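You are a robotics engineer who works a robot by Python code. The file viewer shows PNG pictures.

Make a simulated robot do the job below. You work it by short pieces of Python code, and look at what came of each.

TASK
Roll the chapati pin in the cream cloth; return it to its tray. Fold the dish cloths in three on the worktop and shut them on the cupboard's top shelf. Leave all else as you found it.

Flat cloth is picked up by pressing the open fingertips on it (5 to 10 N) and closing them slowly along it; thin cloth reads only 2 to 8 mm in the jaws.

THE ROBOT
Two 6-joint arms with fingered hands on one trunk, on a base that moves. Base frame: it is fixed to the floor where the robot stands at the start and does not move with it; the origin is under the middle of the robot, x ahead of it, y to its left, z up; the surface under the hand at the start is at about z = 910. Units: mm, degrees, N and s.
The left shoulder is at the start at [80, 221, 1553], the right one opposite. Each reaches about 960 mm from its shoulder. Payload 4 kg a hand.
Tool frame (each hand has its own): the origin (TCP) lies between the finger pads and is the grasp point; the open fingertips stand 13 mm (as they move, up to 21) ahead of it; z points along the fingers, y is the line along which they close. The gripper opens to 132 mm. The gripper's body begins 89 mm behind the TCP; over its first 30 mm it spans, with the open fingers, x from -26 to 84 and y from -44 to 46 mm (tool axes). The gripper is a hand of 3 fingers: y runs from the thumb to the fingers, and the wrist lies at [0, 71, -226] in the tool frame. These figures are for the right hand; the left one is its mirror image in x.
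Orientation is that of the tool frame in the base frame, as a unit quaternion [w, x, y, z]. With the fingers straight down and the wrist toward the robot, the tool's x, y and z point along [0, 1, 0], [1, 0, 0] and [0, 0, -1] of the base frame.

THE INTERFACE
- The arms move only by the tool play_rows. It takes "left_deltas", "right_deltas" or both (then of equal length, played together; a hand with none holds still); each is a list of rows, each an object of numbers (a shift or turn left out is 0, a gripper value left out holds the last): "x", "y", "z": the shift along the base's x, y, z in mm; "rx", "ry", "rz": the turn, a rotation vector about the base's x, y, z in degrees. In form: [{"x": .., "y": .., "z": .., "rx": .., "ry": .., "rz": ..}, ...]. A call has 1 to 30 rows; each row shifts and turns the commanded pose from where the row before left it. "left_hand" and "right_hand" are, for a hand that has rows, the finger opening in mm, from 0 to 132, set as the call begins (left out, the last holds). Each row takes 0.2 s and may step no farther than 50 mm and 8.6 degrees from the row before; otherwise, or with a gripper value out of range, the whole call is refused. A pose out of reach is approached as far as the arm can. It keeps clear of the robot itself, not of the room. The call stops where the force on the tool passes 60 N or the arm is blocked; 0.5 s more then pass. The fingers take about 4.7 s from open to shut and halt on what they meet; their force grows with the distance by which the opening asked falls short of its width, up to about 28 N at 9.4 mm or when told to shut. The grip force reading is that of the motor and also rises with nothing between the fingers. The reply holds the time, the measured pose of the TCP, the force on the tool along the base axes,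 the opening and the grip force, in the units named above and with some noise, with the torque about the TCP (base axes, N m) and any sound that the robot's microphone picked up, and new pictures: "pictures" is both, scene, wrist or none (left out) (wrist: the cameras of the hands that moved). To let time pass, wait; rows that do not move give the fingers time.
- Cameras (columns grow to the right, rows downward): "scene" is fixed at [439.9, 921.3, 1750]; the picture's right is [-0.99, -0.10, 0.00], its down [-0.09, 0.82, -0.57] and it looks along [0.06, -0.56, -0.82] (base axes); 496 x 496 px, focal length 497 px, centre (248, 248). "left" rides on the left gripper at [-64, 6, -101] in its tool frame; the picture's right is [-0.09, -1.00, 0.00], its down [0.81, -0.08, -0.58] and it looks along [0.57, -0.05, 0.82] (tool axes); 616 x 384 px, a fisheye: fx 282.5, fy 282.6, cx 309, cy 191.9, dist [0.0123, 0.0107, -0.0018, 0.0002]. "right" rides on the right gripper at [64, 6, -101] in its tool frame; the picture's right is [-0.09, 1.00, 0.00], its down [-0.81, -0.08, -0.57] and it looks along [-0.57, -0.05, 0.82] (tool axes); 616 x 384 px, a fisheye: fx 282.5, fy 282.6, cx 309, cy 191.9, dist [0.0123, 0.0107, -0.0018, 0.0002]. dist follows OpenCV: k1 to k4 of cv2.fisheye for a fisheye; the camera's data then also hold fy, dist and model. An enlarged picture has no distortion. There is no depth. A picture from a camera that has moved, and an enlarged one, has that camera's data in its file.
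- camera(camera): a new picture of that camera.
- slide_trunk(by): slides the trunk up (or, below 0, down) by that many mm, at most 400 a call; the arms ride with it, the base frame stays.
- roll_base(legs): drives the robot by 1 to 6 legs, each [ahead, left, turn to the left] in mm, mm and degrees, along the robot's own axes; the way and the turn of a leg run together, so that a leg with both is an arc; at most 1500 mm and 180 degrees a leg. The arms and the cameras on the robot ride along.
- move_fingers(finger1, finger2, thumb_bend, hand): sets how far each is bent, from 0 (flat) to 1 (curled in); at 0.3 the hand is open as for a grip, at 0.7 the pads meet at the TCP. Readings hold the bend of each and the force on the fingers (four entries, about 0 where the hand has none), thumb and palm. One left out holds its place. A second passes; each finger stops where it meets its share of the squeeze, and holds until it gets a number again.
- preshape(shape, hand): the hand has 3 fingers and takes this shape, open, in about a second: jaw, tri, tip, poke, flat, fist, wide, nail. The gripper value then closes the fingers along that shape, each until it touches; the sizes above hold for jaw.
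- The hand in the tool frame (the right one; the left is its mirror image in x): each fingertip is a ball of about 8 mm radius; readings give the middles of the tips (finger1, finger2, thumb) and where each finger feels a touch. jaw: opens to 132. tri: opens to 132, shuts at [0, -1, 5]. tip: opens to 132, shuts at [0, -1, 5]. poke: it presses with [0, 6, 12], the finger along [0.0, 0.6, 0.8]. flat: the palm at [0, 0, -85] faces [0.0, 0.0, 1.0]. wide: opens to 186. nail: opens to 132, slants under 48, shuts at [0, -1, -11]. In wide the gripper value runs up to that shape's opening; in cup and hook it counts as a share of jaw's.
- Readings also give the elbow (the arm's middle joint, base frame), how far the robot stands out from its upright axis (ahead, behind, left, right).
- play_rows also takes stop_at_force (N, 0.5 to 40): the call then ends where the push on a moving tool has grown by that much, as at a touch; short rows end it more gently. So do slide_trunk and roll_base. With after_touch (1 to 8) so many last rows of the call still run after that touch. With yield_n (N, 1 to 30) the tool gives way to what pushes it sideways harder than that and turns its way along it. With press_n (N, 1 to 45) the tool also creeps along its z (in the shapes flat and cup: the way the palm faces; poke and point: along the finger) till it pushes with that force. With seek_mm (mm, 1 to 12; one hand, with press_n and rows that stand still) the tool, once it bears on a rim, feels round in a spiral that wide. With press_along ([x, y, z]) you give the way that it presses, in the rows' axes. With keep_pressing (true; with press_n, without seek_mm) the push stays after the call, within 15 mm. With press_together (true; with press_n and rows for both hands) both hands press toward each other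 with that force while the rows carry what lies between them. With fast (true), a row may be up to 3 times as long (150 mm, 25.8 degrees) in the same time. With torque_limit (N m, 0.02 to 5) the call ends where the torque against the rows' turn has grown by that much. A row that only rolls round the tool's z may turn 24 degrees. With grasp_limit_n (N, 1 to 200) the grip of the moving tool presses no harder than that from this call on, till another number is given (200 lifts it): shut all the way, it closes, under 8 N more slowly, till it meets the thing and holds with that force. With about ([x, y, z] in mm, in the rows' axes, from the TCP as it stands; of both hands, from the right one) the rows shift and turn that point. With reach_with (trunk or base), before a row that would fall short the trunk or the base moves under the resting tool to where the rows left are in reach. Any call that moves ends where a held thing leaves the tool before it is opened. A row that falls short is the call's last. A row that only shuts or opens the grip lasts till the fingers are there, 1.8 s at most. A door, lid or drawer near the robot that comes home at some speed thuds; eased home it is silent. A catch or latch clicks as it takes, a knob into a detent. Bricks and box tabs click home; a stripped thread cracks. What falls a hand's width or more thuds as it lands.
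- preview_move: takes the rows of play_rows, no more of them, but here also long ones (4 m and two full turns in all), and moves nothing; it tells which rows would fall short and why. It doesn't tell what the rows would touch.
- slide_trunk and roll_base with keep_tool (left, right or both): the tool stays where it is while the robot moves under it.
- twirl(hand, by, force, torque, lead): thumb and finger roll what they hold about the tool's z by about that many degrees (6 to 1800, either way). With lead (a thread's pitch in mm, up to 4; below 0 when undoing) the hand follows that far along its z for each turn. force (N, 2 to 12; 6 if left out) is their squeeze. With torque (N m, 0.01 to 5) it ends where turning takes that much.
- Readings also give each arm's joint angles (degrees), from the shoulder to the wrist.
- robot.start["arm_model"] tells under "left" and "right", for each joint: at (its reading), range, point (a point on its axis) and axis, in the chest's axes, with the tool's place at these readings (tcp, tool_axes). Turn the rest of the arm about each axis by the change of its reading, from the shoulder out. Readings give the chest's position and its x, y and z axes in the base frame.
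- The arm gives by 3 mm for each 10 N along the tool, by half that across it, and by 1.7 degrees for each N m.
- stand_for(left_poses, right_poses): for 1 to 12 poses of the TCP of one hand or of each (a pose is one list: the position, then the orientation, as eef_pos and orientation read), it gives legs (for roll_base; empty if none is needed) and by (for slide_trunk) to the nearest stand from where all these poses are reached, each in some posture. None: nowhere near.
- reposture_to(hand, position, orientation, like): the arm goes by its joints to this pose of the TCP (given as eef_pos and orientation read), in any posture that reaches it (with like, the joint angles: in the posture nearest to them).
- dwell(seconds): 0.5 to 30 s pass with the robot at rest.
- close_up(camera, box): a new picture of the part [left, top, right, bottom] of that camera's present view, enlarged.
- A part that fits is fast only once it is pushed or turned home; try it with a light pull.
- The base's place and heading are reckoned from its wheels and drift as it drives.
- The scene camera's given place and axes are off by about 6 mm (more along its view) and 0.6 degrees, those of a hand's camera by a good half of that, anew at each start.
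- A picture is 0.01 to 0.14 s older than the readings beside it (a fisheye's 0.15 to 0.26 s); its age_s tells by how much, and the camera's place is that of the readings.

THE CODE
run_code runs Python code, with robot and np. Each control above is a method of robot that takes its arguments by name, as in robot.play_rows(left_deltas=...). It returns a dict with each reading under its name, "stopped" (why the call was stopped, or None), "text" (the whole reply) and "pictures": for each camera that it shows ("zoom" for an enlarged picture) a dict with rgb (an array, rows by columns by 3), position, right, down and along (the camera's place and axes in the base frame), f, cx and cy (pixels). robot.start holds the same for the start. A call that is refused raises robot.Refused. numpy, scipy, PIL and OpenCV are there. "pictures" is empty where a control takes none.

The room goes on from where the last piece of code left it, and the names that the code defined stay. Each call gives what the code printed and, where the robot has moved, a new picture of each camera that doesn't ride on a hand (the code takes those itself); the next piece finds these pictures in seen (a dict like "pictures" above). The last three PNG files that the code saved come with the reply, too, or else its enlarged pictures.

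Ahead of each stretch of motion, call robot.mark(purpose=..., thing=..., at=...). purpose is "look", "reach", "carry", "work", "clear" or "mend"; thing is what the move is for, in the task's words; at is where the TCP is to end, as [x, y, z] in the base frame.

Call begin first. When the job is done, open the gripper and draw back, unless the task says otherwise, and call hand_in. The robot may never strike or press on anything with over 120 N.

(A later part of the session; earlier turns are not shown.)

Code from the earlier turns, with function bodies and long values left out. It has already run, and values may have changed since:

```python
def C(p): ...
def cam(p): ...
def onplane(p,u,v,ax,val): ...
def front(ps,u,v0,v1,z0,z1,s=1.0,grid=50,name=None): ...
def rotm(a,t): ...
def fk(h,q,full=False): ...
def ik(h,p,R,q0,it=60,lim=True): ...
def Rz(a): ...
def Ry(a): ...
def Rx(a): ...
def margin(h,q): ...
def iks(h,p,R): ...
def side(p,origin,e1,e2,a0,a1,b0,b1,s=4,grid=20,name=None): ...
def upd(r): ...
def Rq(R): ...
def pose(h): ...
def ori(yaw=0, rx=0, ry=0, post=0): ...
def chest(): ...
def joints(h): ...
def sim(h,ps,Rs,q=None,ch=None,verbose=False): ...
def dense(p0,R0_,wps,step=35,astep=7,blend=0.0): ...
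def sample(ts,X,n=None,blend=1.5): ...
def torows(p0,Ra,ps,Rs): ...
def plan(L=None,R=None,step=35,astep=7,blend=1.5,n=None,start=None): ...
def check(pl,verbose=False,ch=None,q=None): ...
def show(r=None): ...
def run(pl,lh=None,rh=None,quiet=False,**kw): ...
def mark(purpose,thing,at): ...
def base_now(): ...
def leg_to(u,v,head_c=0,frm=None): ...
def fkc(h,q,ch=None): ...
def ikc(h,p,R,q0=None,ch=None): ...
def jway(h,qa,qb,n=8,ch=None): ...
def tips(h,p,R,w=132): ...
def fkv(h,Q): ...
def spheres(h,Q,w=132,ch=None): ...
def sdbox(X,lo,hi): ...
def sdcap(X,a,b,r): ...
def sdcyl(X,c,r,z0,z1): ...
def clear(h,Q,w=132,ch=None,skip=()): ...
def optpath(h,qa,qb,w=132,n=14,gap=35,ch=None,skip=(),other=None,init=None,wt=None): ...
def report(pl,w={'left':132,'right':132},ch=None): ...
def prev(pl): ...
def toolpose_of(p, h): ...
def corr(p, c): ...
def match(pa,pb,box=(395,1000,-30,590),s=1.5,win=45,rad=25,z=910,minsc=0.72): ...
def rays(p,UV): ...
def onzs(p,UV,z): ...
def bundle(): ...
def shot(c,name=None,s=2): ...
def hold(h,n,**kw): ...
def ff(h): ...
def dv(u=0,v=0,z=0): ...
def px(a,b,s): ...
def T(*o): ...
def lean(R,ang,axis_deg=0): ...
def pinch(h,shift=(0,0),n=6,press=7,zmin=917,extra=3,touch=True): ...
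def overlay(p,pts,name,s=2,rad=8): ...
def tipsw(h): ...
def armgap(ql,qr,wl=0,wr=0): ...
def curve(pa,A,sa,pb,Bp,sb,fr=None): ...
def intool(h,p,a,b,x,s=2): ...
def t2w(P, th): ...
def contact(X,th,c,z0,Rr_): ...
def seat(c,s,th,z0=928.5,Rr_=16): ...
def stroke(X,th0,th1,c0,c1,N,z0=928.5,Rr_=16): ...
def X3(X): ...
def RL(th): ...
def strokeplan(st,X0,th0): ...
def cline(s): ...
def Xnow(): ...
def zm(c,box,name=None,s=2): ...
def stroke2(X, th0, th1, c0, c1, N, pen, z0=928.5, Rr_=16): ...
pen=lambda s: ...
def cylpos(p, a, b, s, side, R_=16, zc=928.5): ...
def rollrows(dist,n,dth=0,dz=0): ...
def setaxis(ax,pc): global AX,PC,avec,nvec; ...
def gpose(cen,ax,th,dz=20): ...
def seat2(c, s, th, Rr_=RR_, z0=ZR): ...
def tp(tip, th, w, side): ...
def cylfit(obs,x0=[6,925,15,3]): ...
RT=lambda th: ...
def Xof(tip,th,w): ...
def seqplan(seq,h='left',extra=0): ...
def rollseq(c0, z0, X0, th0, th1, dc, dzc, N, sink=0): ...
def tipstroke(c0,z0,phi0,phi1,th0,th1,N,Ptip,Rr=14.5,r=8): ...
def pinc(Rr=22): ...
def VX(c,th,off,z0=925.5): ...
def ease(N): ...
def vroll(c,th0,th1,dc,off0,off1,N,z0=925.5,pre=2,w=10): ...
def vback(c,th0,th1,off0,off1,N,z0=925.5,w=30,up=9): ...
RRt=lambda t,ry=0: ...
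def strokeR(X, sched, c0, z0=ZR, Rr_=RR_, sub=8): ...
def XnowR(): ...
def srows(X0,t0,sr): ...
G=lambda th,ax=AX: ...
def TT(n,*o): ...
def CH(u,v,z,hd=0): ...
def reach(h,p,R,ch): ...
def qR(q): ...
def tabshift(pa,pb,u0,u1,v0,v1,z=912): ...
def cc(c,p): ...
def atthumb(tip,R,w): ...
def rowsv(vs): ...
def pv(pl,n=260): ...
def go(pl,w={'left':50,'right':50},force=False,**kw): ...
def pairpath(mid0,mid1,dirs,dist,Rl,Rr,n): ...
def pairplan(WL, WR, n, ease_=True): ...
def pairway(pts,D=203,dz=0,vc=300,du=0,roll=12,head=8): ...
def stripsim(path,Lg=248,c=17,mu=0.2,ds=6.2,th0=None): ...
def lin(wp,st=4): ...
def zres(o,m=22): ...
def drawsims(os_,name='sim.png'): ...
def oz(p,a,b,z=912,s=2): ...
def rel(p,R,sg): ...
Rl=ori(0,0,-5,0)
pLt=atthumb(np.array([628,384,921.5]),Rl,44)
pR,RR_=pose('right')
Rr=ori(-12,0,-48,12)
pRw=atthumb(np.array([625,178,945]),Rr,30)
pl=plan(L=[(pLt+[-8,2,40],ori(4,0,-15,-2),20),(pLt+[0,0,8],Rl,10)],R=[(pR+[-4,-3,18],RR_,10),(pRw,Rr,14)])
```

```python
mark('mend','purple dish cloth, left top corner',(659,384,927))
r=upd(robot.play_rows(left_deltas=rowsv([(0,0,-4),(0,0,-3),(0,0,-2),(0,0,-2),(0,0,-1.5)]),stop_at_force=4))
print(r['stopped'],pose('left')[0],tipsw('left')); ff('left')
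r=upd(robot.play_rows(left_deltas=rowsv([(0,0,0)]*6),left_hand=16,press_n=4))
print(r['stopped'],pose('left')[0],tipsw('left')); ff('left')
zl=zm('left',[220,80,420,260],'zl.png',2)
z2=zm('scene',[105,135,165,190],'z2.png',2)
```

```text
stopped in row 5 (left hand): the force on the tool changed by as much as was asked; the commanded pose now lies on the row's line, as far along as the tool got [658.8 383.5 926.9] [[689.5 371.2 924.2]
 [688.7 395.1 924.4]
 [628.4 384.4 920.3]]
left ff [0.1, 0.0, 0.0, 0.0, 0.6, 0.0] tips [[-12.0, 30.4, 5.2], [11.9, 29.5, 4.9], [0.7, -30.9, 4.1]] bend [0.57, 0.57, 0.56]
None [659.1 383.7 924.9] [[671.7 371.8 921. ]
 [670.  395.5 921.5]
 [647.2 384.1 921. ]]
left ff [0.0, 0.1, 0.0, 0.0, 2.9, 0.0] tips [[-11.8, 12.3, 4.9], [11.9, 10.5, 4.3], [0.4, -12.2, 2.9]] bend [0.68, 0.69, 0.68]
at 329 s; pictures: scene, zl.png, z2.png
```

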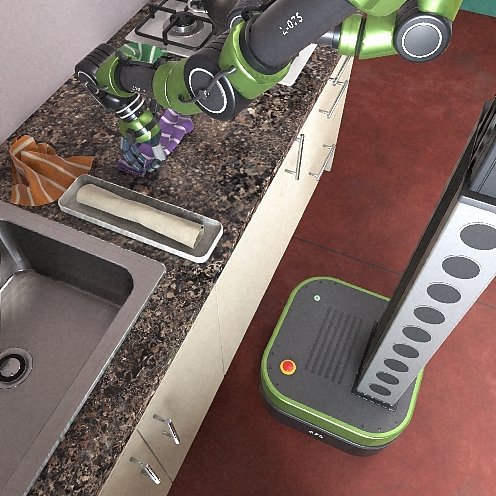

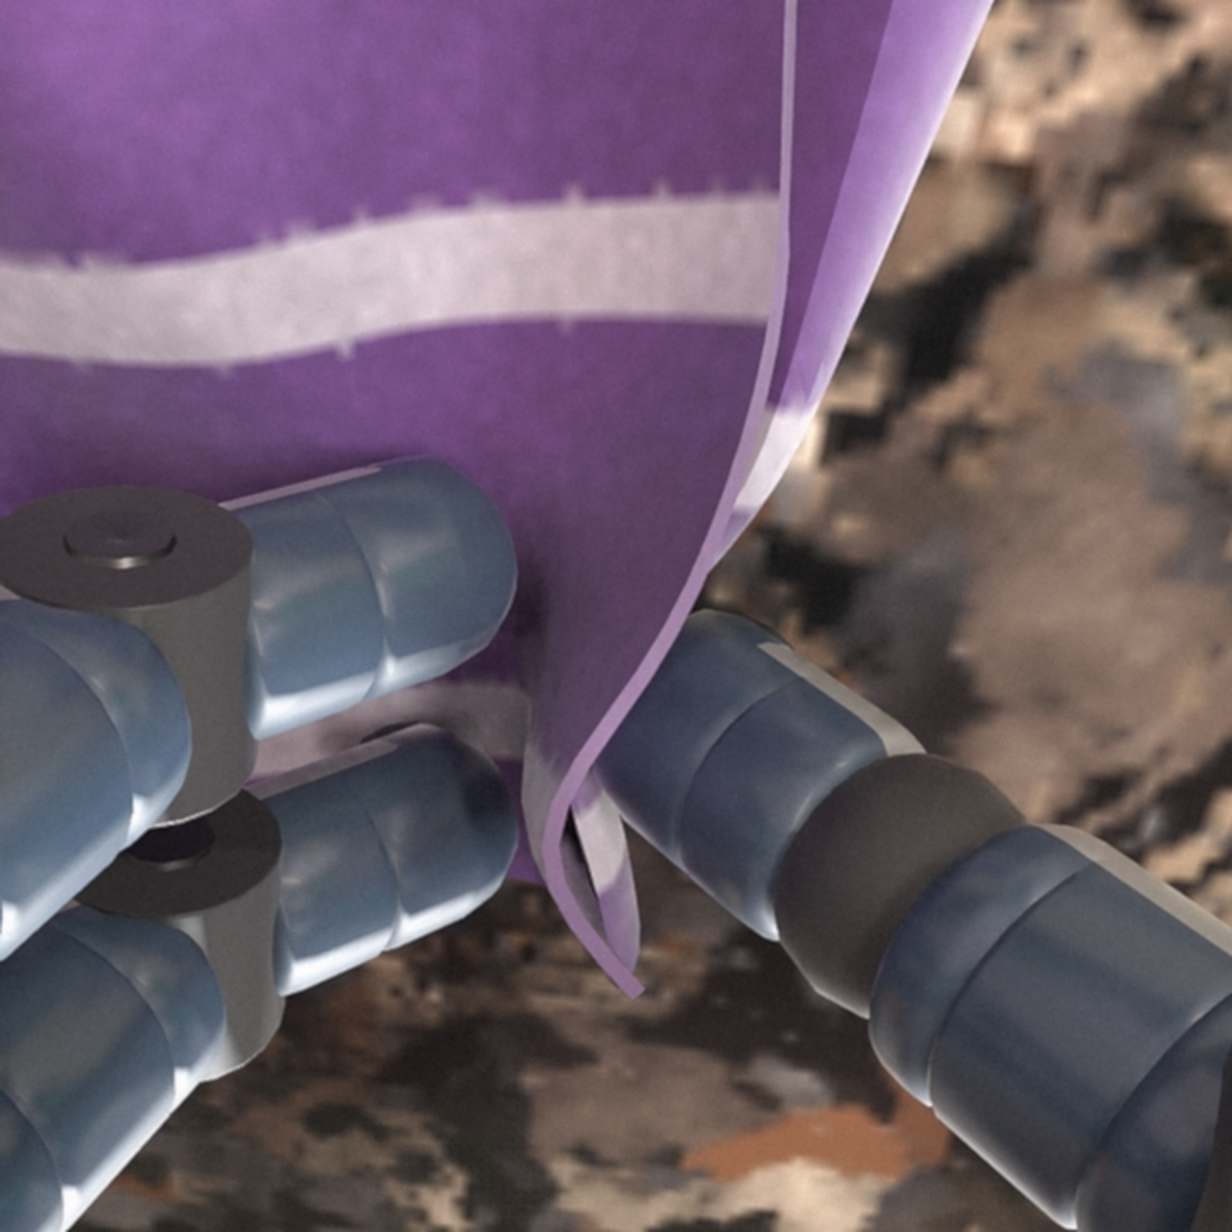

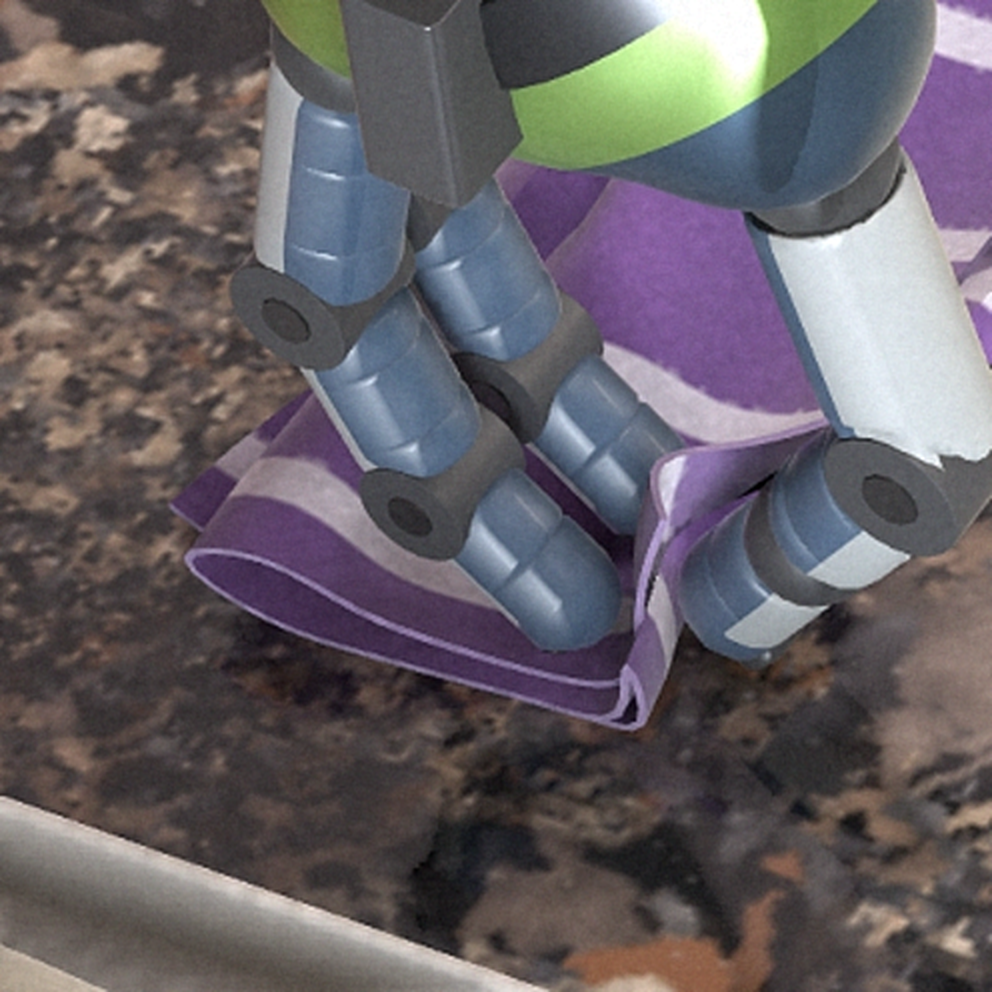

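```python
TT('apex S1 r',(z2,668,455,2),(zl,575,780,2))
TT('apex S1 l',(z2,662,520,2),(zl,553,875,2))
TT('corner',(z2,637,612,2),(zl,637,995,2))
TT('corner b',(z2,660,560,2),(zl,637,995,2))
TT('loop S1 l',(z2,668,665,2),(zl,625,880,2))
TT('S2 edge l',(z2,820,425,2),(zl,773,320,2))
zl2=zm('left',[280,160,350,235],'zl2.png',2)
z3=zm('scene',[132,156,156,180],'z3.png',2)
```

```text
apex S1 r [656.8 378.1 937.7] [0.5 0.5]
apex S1 l [655.5 387.2 935.1] [1.8 1.8]
corner [649.5 401.2 932.7] [0.1 0.1]
corner b [649.2 395.8 937.9] [0.9 0.9]
loop S1 l [649.9 399.  920.5] [1.4 1.4]
S2 edge l [649.  351.6 922.7] [2.4 2.4]
at 329 s; pictures: zl2.png, z3.png
```

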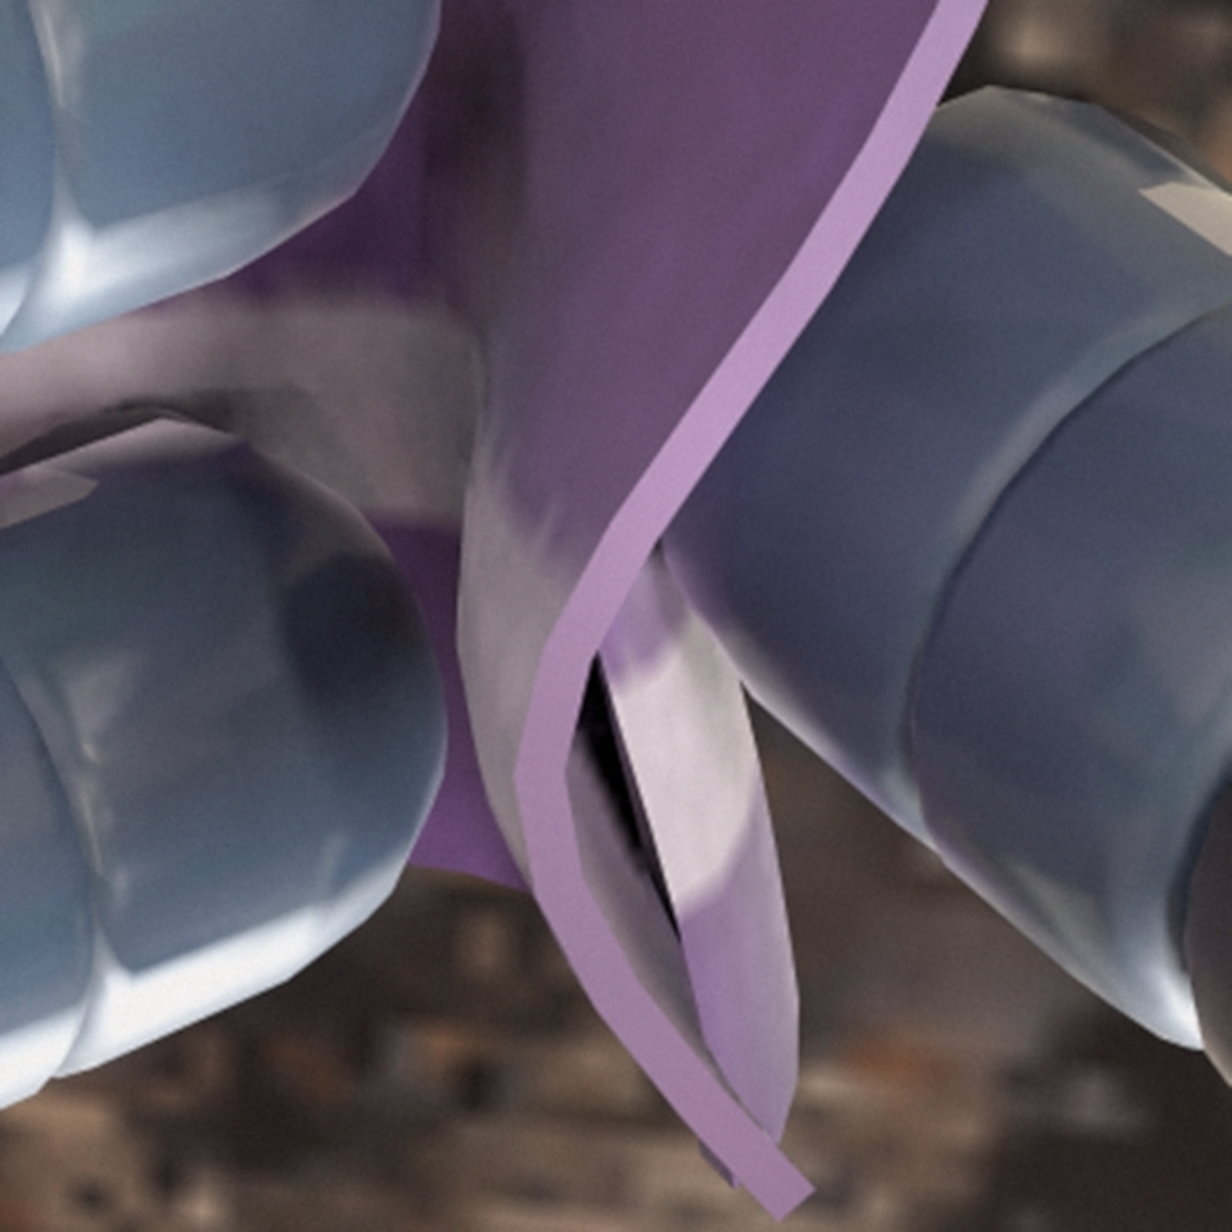

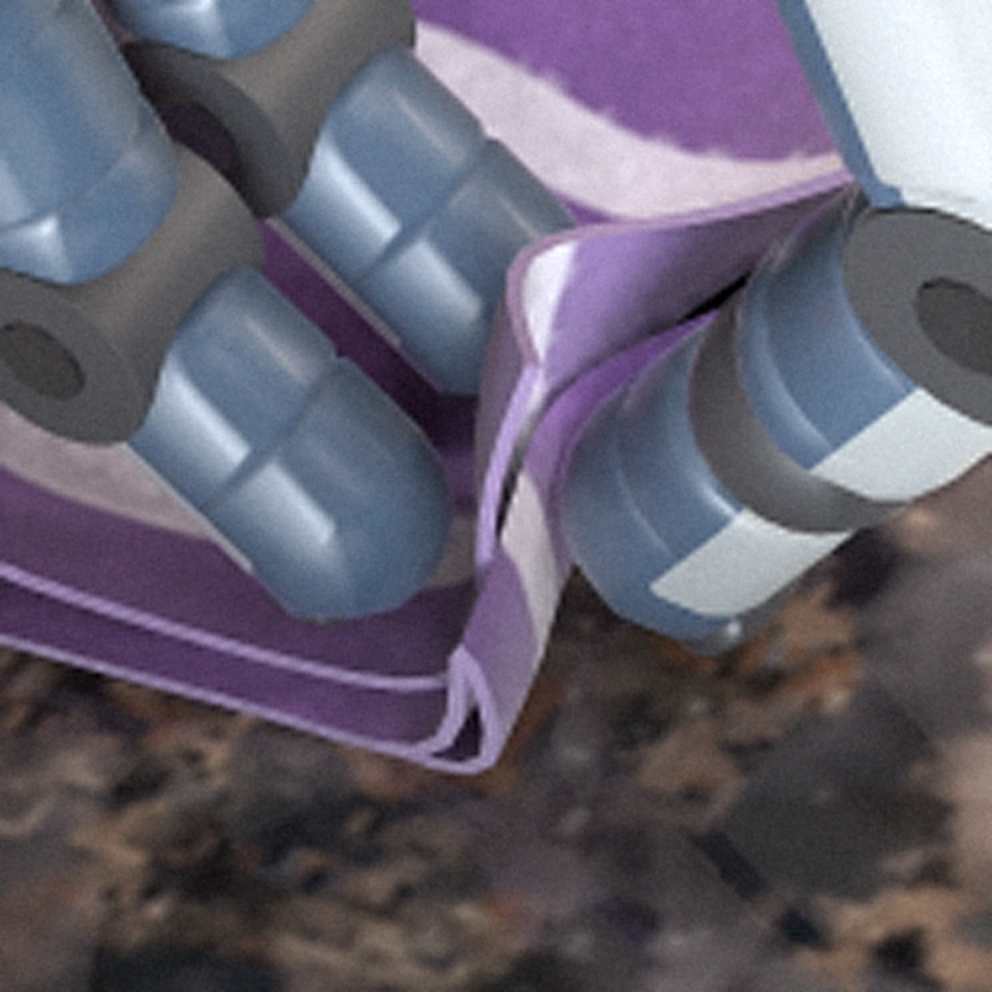

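```python
pL,RL_=pose('left'); th=tipsw('left')[2]
tl=RL_.T@(th-pL); print(tl)
def attip(tip,R,tl): return np.array(tip,float)-R@tl
R1=ori(3,0,-18,-2); R2=ori(6,0,-32,-4)
W=[(attip(th+[2,0,1],R1,tl),R1,4),(attip(th+[4,0,2.5],R2,tl),R2,4)]
pl=plan(L=W,astep=5)
mark('mend','purple dish cloth, left top corner',W[-1][0])
r=go(pl,w={'left':10,'right':30})
print(tipsw('left')); ff('left')
zl=zm('left',[240,110,400,260],'zl.png',2)
z2=zm('scene',[115,145,160,185],'z2.png',2)
```

```text
[  0.4 -12.2   2.9]
left rows 7 maxerr 0.2 margin [ 91.  77.  41. 156.   8. 156.] qend [-16.  11.  75.   5. -92.  16.] dq 9 minelbow z 1226 minwrist z 1158
left {'counter': 1, 'wall': 242, 'wok': 287, 'wokh': 526, 'wokl': 340, 'hob': 348, 'tray': 56}
arm-arm 75 (np.int64(6), np.int64(6), np.int64(6))
STOPPED stopped in row 6 (left hand): the held thing left the tool; the commanded pose is now the measured one
left [659.9 384.7 931.2] z [0.44, -0.03, -0.9] y [0.9, 0.04, 0.43] F [-0.8  1.   4.3] w 17.0 gf 0.0 q [-16.  14.  71.   6. -98.  17.]
right [637.3 176.  965.4] z [0.72, 0.16, -0.67] y [0.69, -0.07, 0.72] F [ 2.4  2.4 -4.4] w 28.6 gf 0.0 q [-10.  -4.  94.   8. -81.   6.]
t 330.9 chest [  96.4  297.4 1586.7] {}
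[[676.6 373.2 933.8]
 [676.9 396.7 933. ]
 [646.3 384.3 920.1]]
left ff [0.0, 0.1, 0.0, 0.1, 5.4, 0.0] tips [[-11.9, 15.7, 5.2], [11.6, 16.5, 5.4], [0.4, -17.1, 4.1]] bend [0.65, 0.65, 0.65]
at 331 s; pictures: scene, zl.png, z2.png
```

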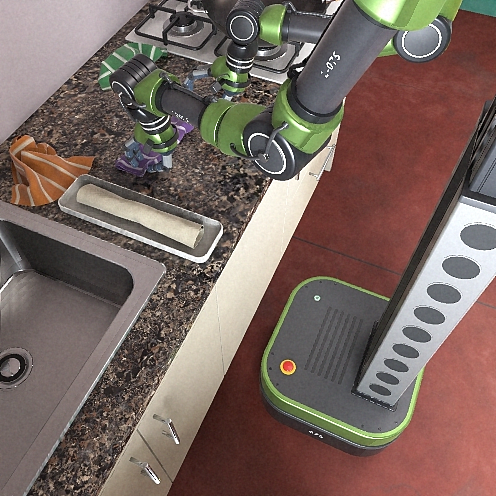

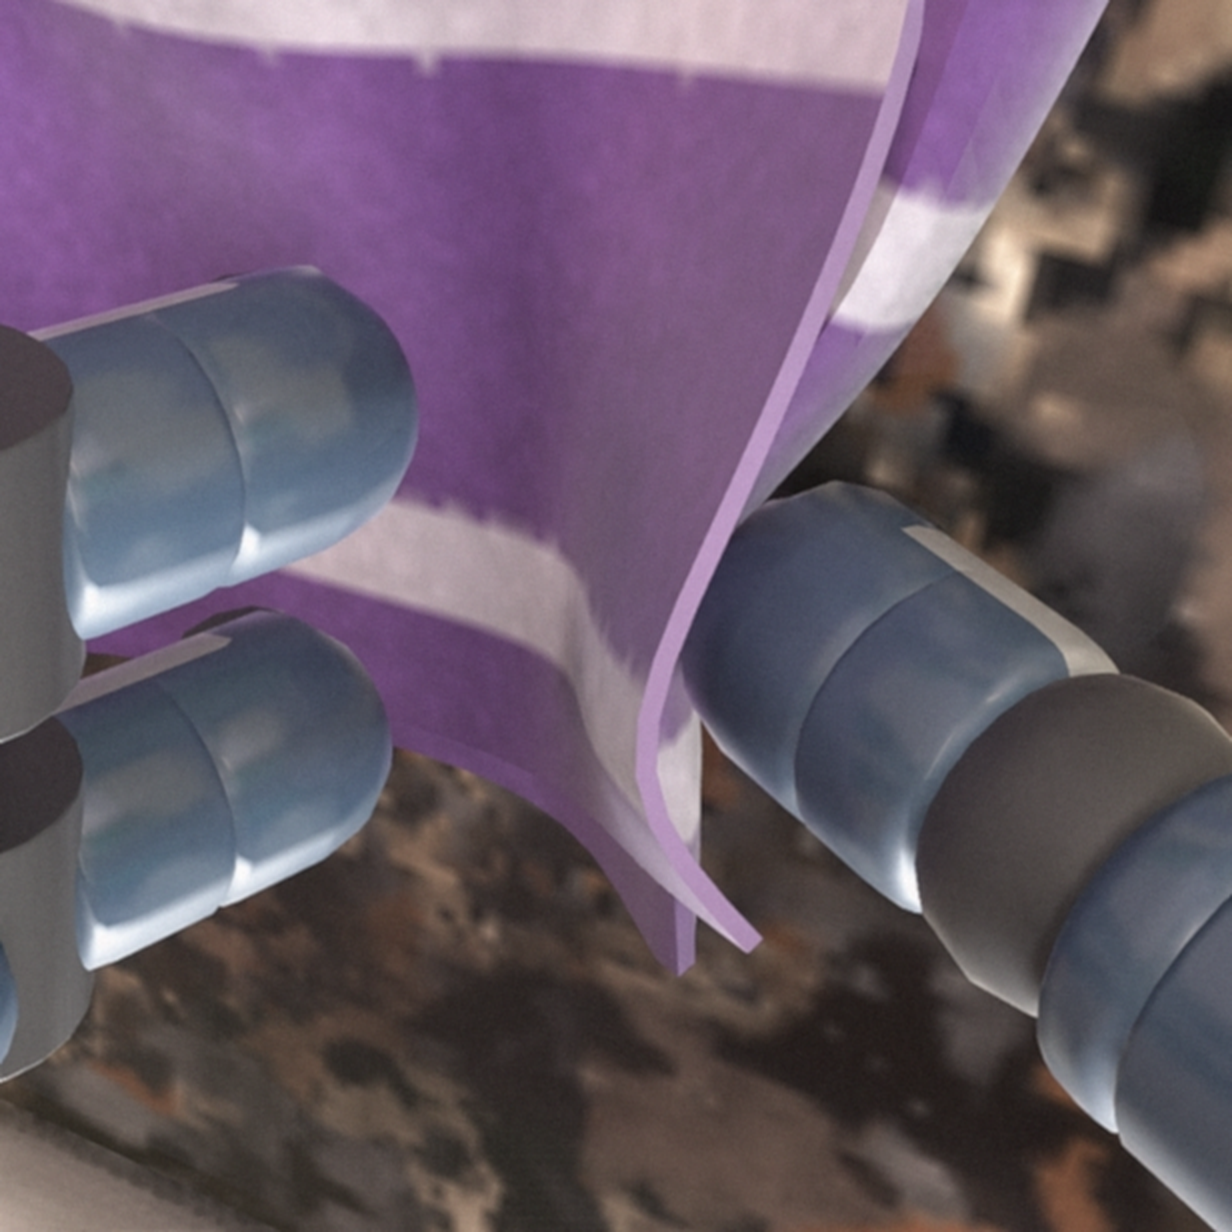

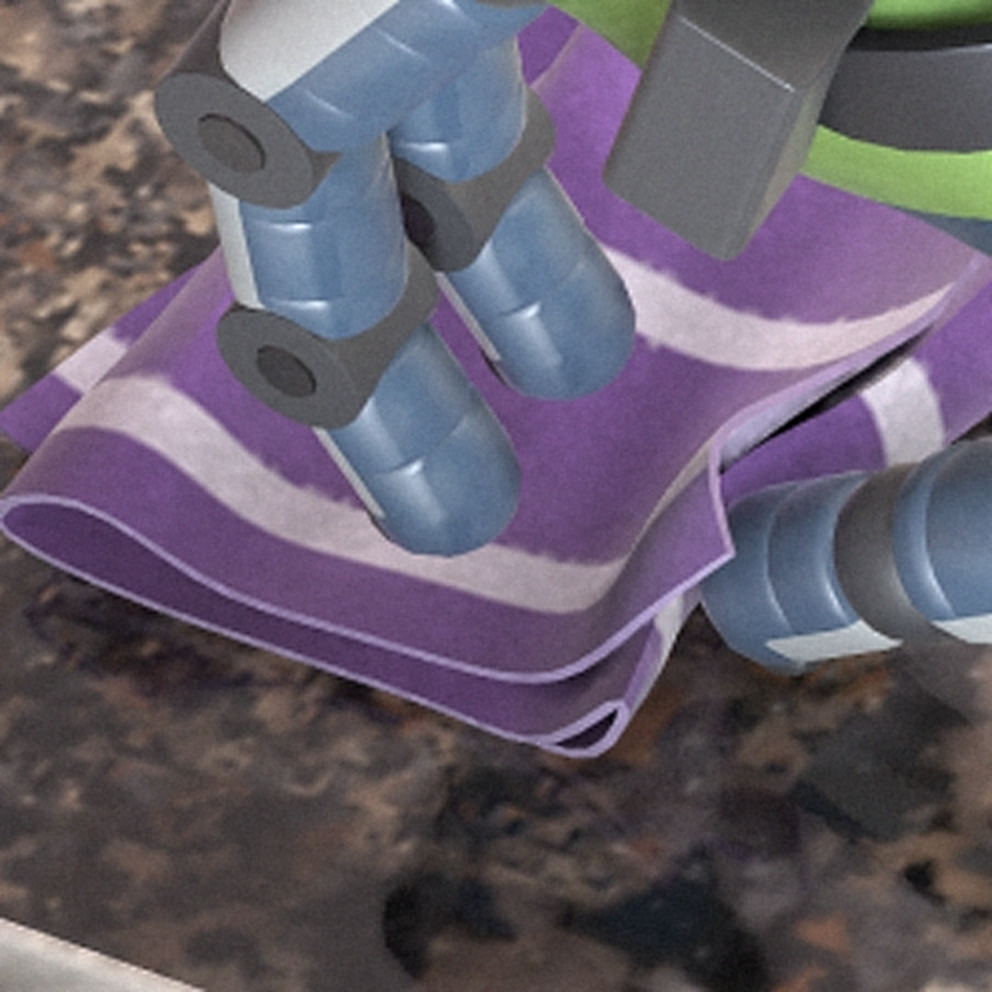

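```python
TT('corner',(z2,728,556,2),(zl,755,945,2))
TT('apex S1 l',(z2,713,460,2),(zl,645,775,2))
TT('S1 r',(z2,725,432,2),(zl,655,690,2))
TT('loop end',(z2,622,705,2),(zl,685,968,2))
TT('loop S2 l',(z2,885,440,2),(zl,880,330,2))
TT('edge S2 l',(z2,930,318,2),(zl,890,92,2))
print(tipsw('left'))
```

```text
corner [641.4 394.9 935.9] [0.3 0.3]
apex S1 l [649.  385.1 937.5] [0.6 0.6]
S1 r [650.  380.5 936.5] [0.2 0.2]
loop end [647.8 408.4 924.6] [0.3 0.3]
loop S2 l [645.  363.  921.5] [1. 1.]
edge S2 l [646.7 349.3 925.7] [0.8 0.8]
[[676.6 373.2 933.8]
 [676.9 396.7 933. ]
 [646.3 384.3 920.1]]
at 331 s; pictures: none, as the robot has not moved
```

```python
R1=ori(6,0,-34,-4); R2=ori(12,0,-44,-8)
W=[(atthumb(np.array([641,384,925]),R1,17),R1,4),(atthumb(np.array([644,383,929]),R2,17),R2,4),(atthumb(np.array([657,382,929.5]),R2,17),R2,4)]
pl=plan(L=W,astep=5,blend=0.7)
mark('mend','purple dish cloth, left top corner',W[-1][0])
r=go(pl,w={'left':17,'right':30})
print(tipsw('left')); ff('left')
zl=zm('left',[240,110,400,260],'zl.png',2)
z2=zm('scene',[115,145,160,185],'z2.png',2)
```

```text
left rows 9 maxerr 0.0 margin [ 91.  69.  63. 157.  19. 155.] qend [-15.   4.  82.   7. -81.  15.] dq 5 minelbow z 1214 minwrist z 1154
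left {'counter': 2, 'wall': 326, 'wok': 289, 'wokh': 524, 'wokl': 356, 'hob': 352, 'tray': 55}
arm-arm 71 (np.int64(2), np.int64(6), np.int64(6))
left [667.  384.4 943.4] z [0.69, -0.1, -0.72] y [0.73, 0.11, 0.68] F [-0.5 -1.4 -1.7] w 16.8 gf 0.1 q [-15.   4.  83.   7. -81.  15.]
right [637.5 175.8 965.4] z [0.72, 0.16, -0.67] y [0.69, -0.07, 0.72] F [ 2.   2.5 -4.1] w 28.6 gf 0.1 q [-10.  -4.  94.   8. -81.   6.]
t 333.1 chest [  96.8  297.3 1586.6] {}
[[682.1 373.8 952. ]
 [682.5 397.1 949. ]
 [656.6 381.9 929.1]]
left ff [0.0, 0.1, 0.0, 0.0, 0.0, 0.0] tips [[-11.9, 15.7, 5.2], [11.6, 16.5, 5.4], [-0.3, -17.5, 3.5]] bend [0.65, 0.65, 0.65]
at 333 s; pictures: scene, zl.png, z2.png
```

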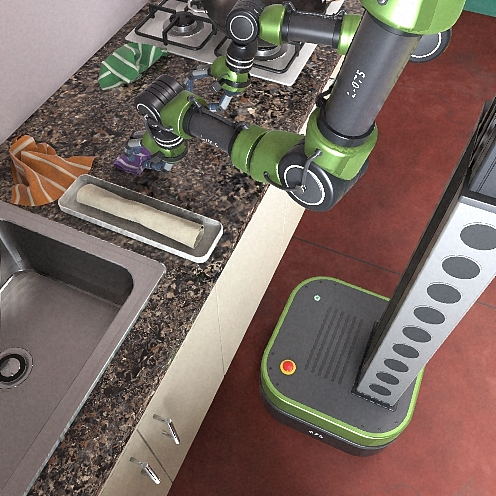

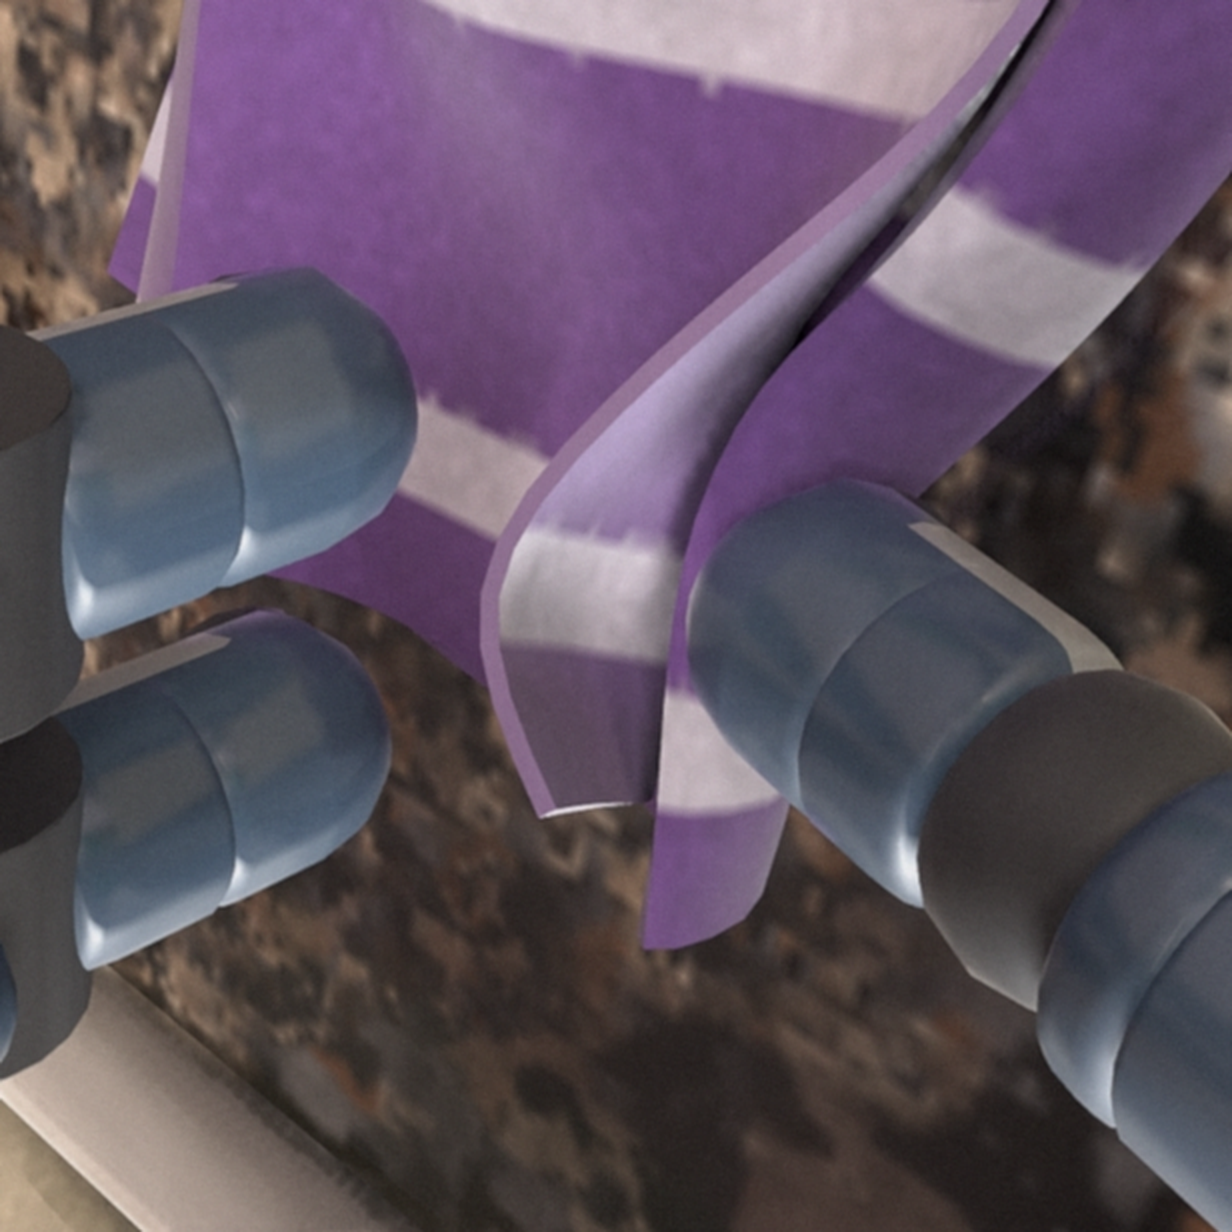

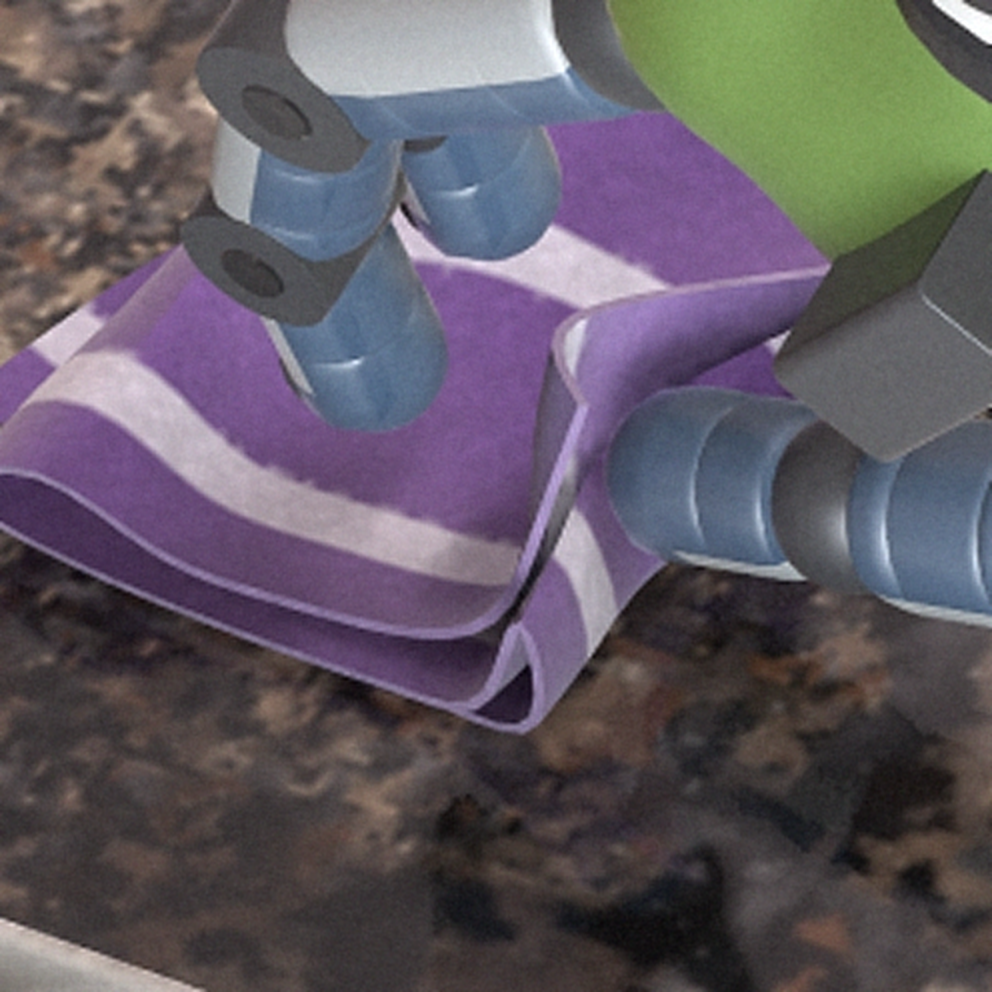

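```python
TT('corner',(z2,582,405,2),(zl,545,812,2))
TT('S1 l',(z2,562,358,2),(zl,490,640,2))
TT('S1 r',(z2,580,315,2),(zl,520,520,2))
TT('loop end',(z2,522,625,2),(zl,645,945,2))
TT('loop S1 l top',(z2,562,535,2),(zl,658,810,2))
TT('loop S1 r top',(z2,575,508,2),(zl,667,690,2))
```

```text
corner [659.3 390.7 946.5] [0.9 0.9]
S1 l [666.6 383.9 944.5] [1.5 1.5]
S1 r [668.3 377.1 942.9] [0.8 0.8]
loop end [659.6 407.3 930.7] [1.1 1.1]
loop S1 l top [660.8 396.4 932.5] [0.7 0.7]
loop S1 r top [663.9 390.1 929.5] [1. 1.]
at 333 s; pictures: none, as the robot has not moved
```

```python
R2=ori(6,0,-14,-4)
W=[(atthumb(np.array([658,381,935.5]),R2,17),R2,3)]
pl=plan(L=W,astep=6)
mark('mend','purple dish cloth, left top corner',W[-1][0])
r=go(pl,w={'left':17,'right':30})
print(tipsw('left')); ff('left')
zl=zm('left',[240,110,400,260],'zl.png',2)
z2=zm('scene',[115,140,160,180],'z2.png',2)
```

```text
left rows 7 maxerr 0.0 margin [ 92.  71.  54. 155.   9. 156.] qend [ -14.   26.   56.    9. -106.   16.] dq 6 minelbow z 1217 minwrist z 1157
left {'counter': 10, 'wall': 257, 'wok': 288, 'wokh': 530, 'wokl': 338, 'hob': 351, 'tray': 57}
arm-arm 76 (np.int64(0), np.int64(6), np.int64(6))
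left [674.1 381.1 943.5] z [0.24, -0.02, -0.97] y [0.97, 0.04, 0.24] F [ 0.1 -0.2 -0.6] w 16.8 gf 0.0 q [ -14.   25.   58.    9. -107.   17.]
right [637.3 175.6 965.4] z [0.72, 0.16, -0.67] y [0.69, -0.07, 0.72] F [ 2.3  2.6 -4.4] w 28.6 gf 0.1 q [-10.  -4.  94.   8. -81.   6.]
t 335.0 chest [  97.5  297.1 1586.6] {}
[[691.  369.7 942.6]
 [691.1 393.2 942. ]
 [658.  380.  935.9]]
left ff [0.1, 0.0, 0.0, 0.1, 0.0, 0.0] tips [[-11.9, 15.7, 5.2], [11.6, 16.5, 5.4], [-0.3, -17.5, 3.5]] bend [0.65, 0.65, 0.65]
at 335 s; pictures: scene, zl.png, z2.png
```

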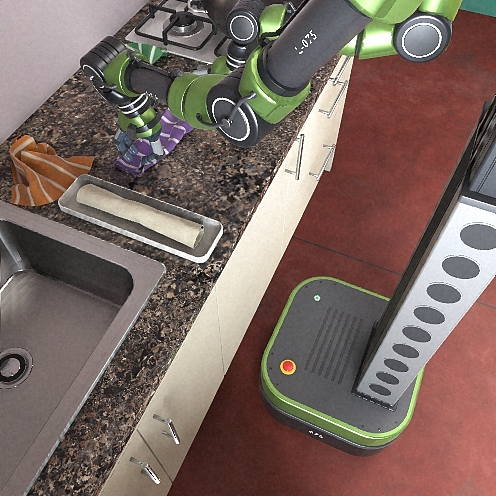

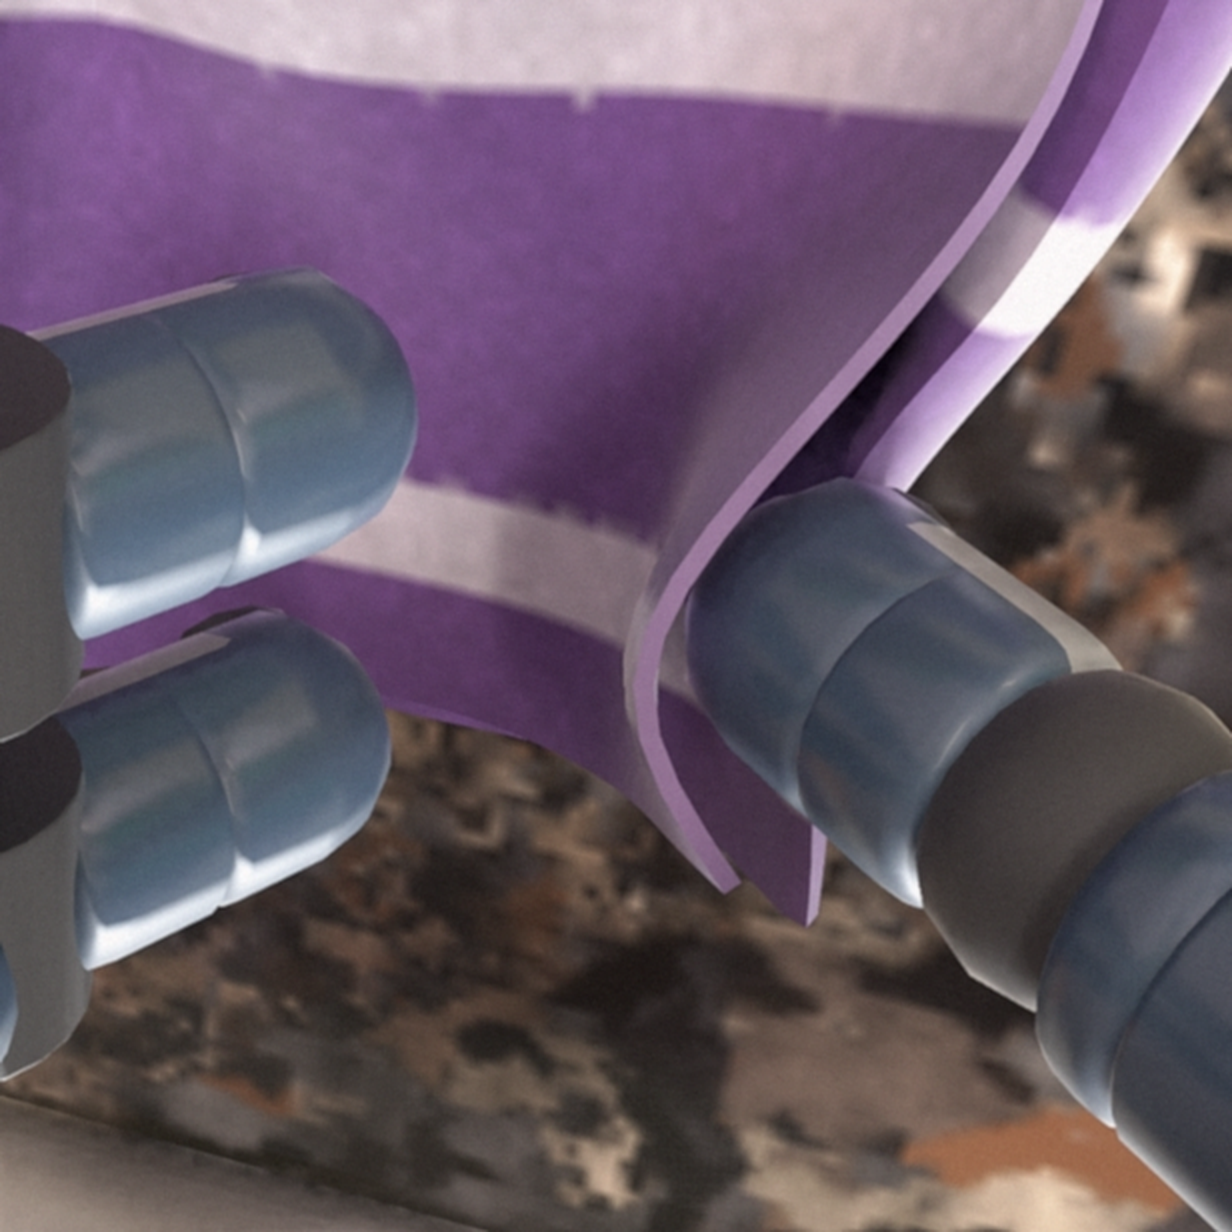

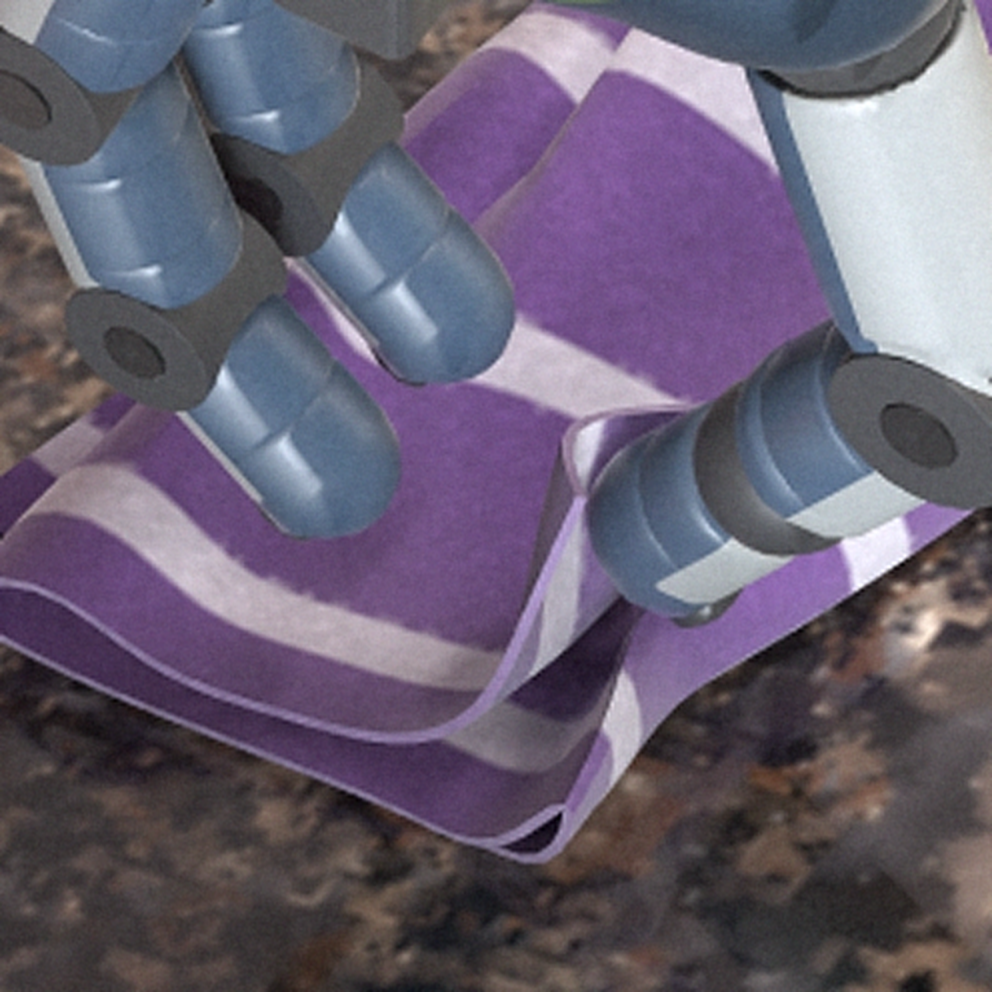

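```python
mark('mend','purple dish cloth, left top corner',(667,381,934))
r=upd(robot.play_rows(left_deltas=rowsv([(-1,0,-4),(-2,0,-3),(-2,0,-1.5),(-1,0,-1),(0,0,0),(0,0,0),(0,0,0)]),left_hand=0))
show(r); print(tipsw('left')); ff('left')
zl=zm('left',[240,110,400,260],'zl.png',2)
z2=zm('scene',[115,140,160,180],'z2.png',2)
```

```text
left [668.3 381.2 933.4] z [0.24, -0.02, -0.97] y [0.97, 0.04, 0.24] F [-0.1 -0.3 -0.6] w 0.0 gf 28.2 q [ -14.   24.   57.    9. -106.   16.]
right [637.5 175.7 965.4] z [0.72, 0.16, -0.67] y [0.69, -0.07, 0.72] F [ 2.5  2.7 -4.5] w 28.6 gf 0.1 q [-10.  -4.  94.   8. -81.   6.]
t 337.1 chest [  97.3  297.1 1586.6] {}
[[674.6 369.3 927.9]
 [673.  393.2 929.7]
 [666.1 380.6 930.1]]
left ff [0.1, 0.1, 0.0, 0.0, 0.0, 0.0] tips [[-11.9, 4.3, 7.1], [11.9, 4.1, 4.5], [-0.4, -3.0, 2.7]] bend [0.71, 0.71, 0.7]
at 339 s; pictures: scene, zl.png, z2.png
```

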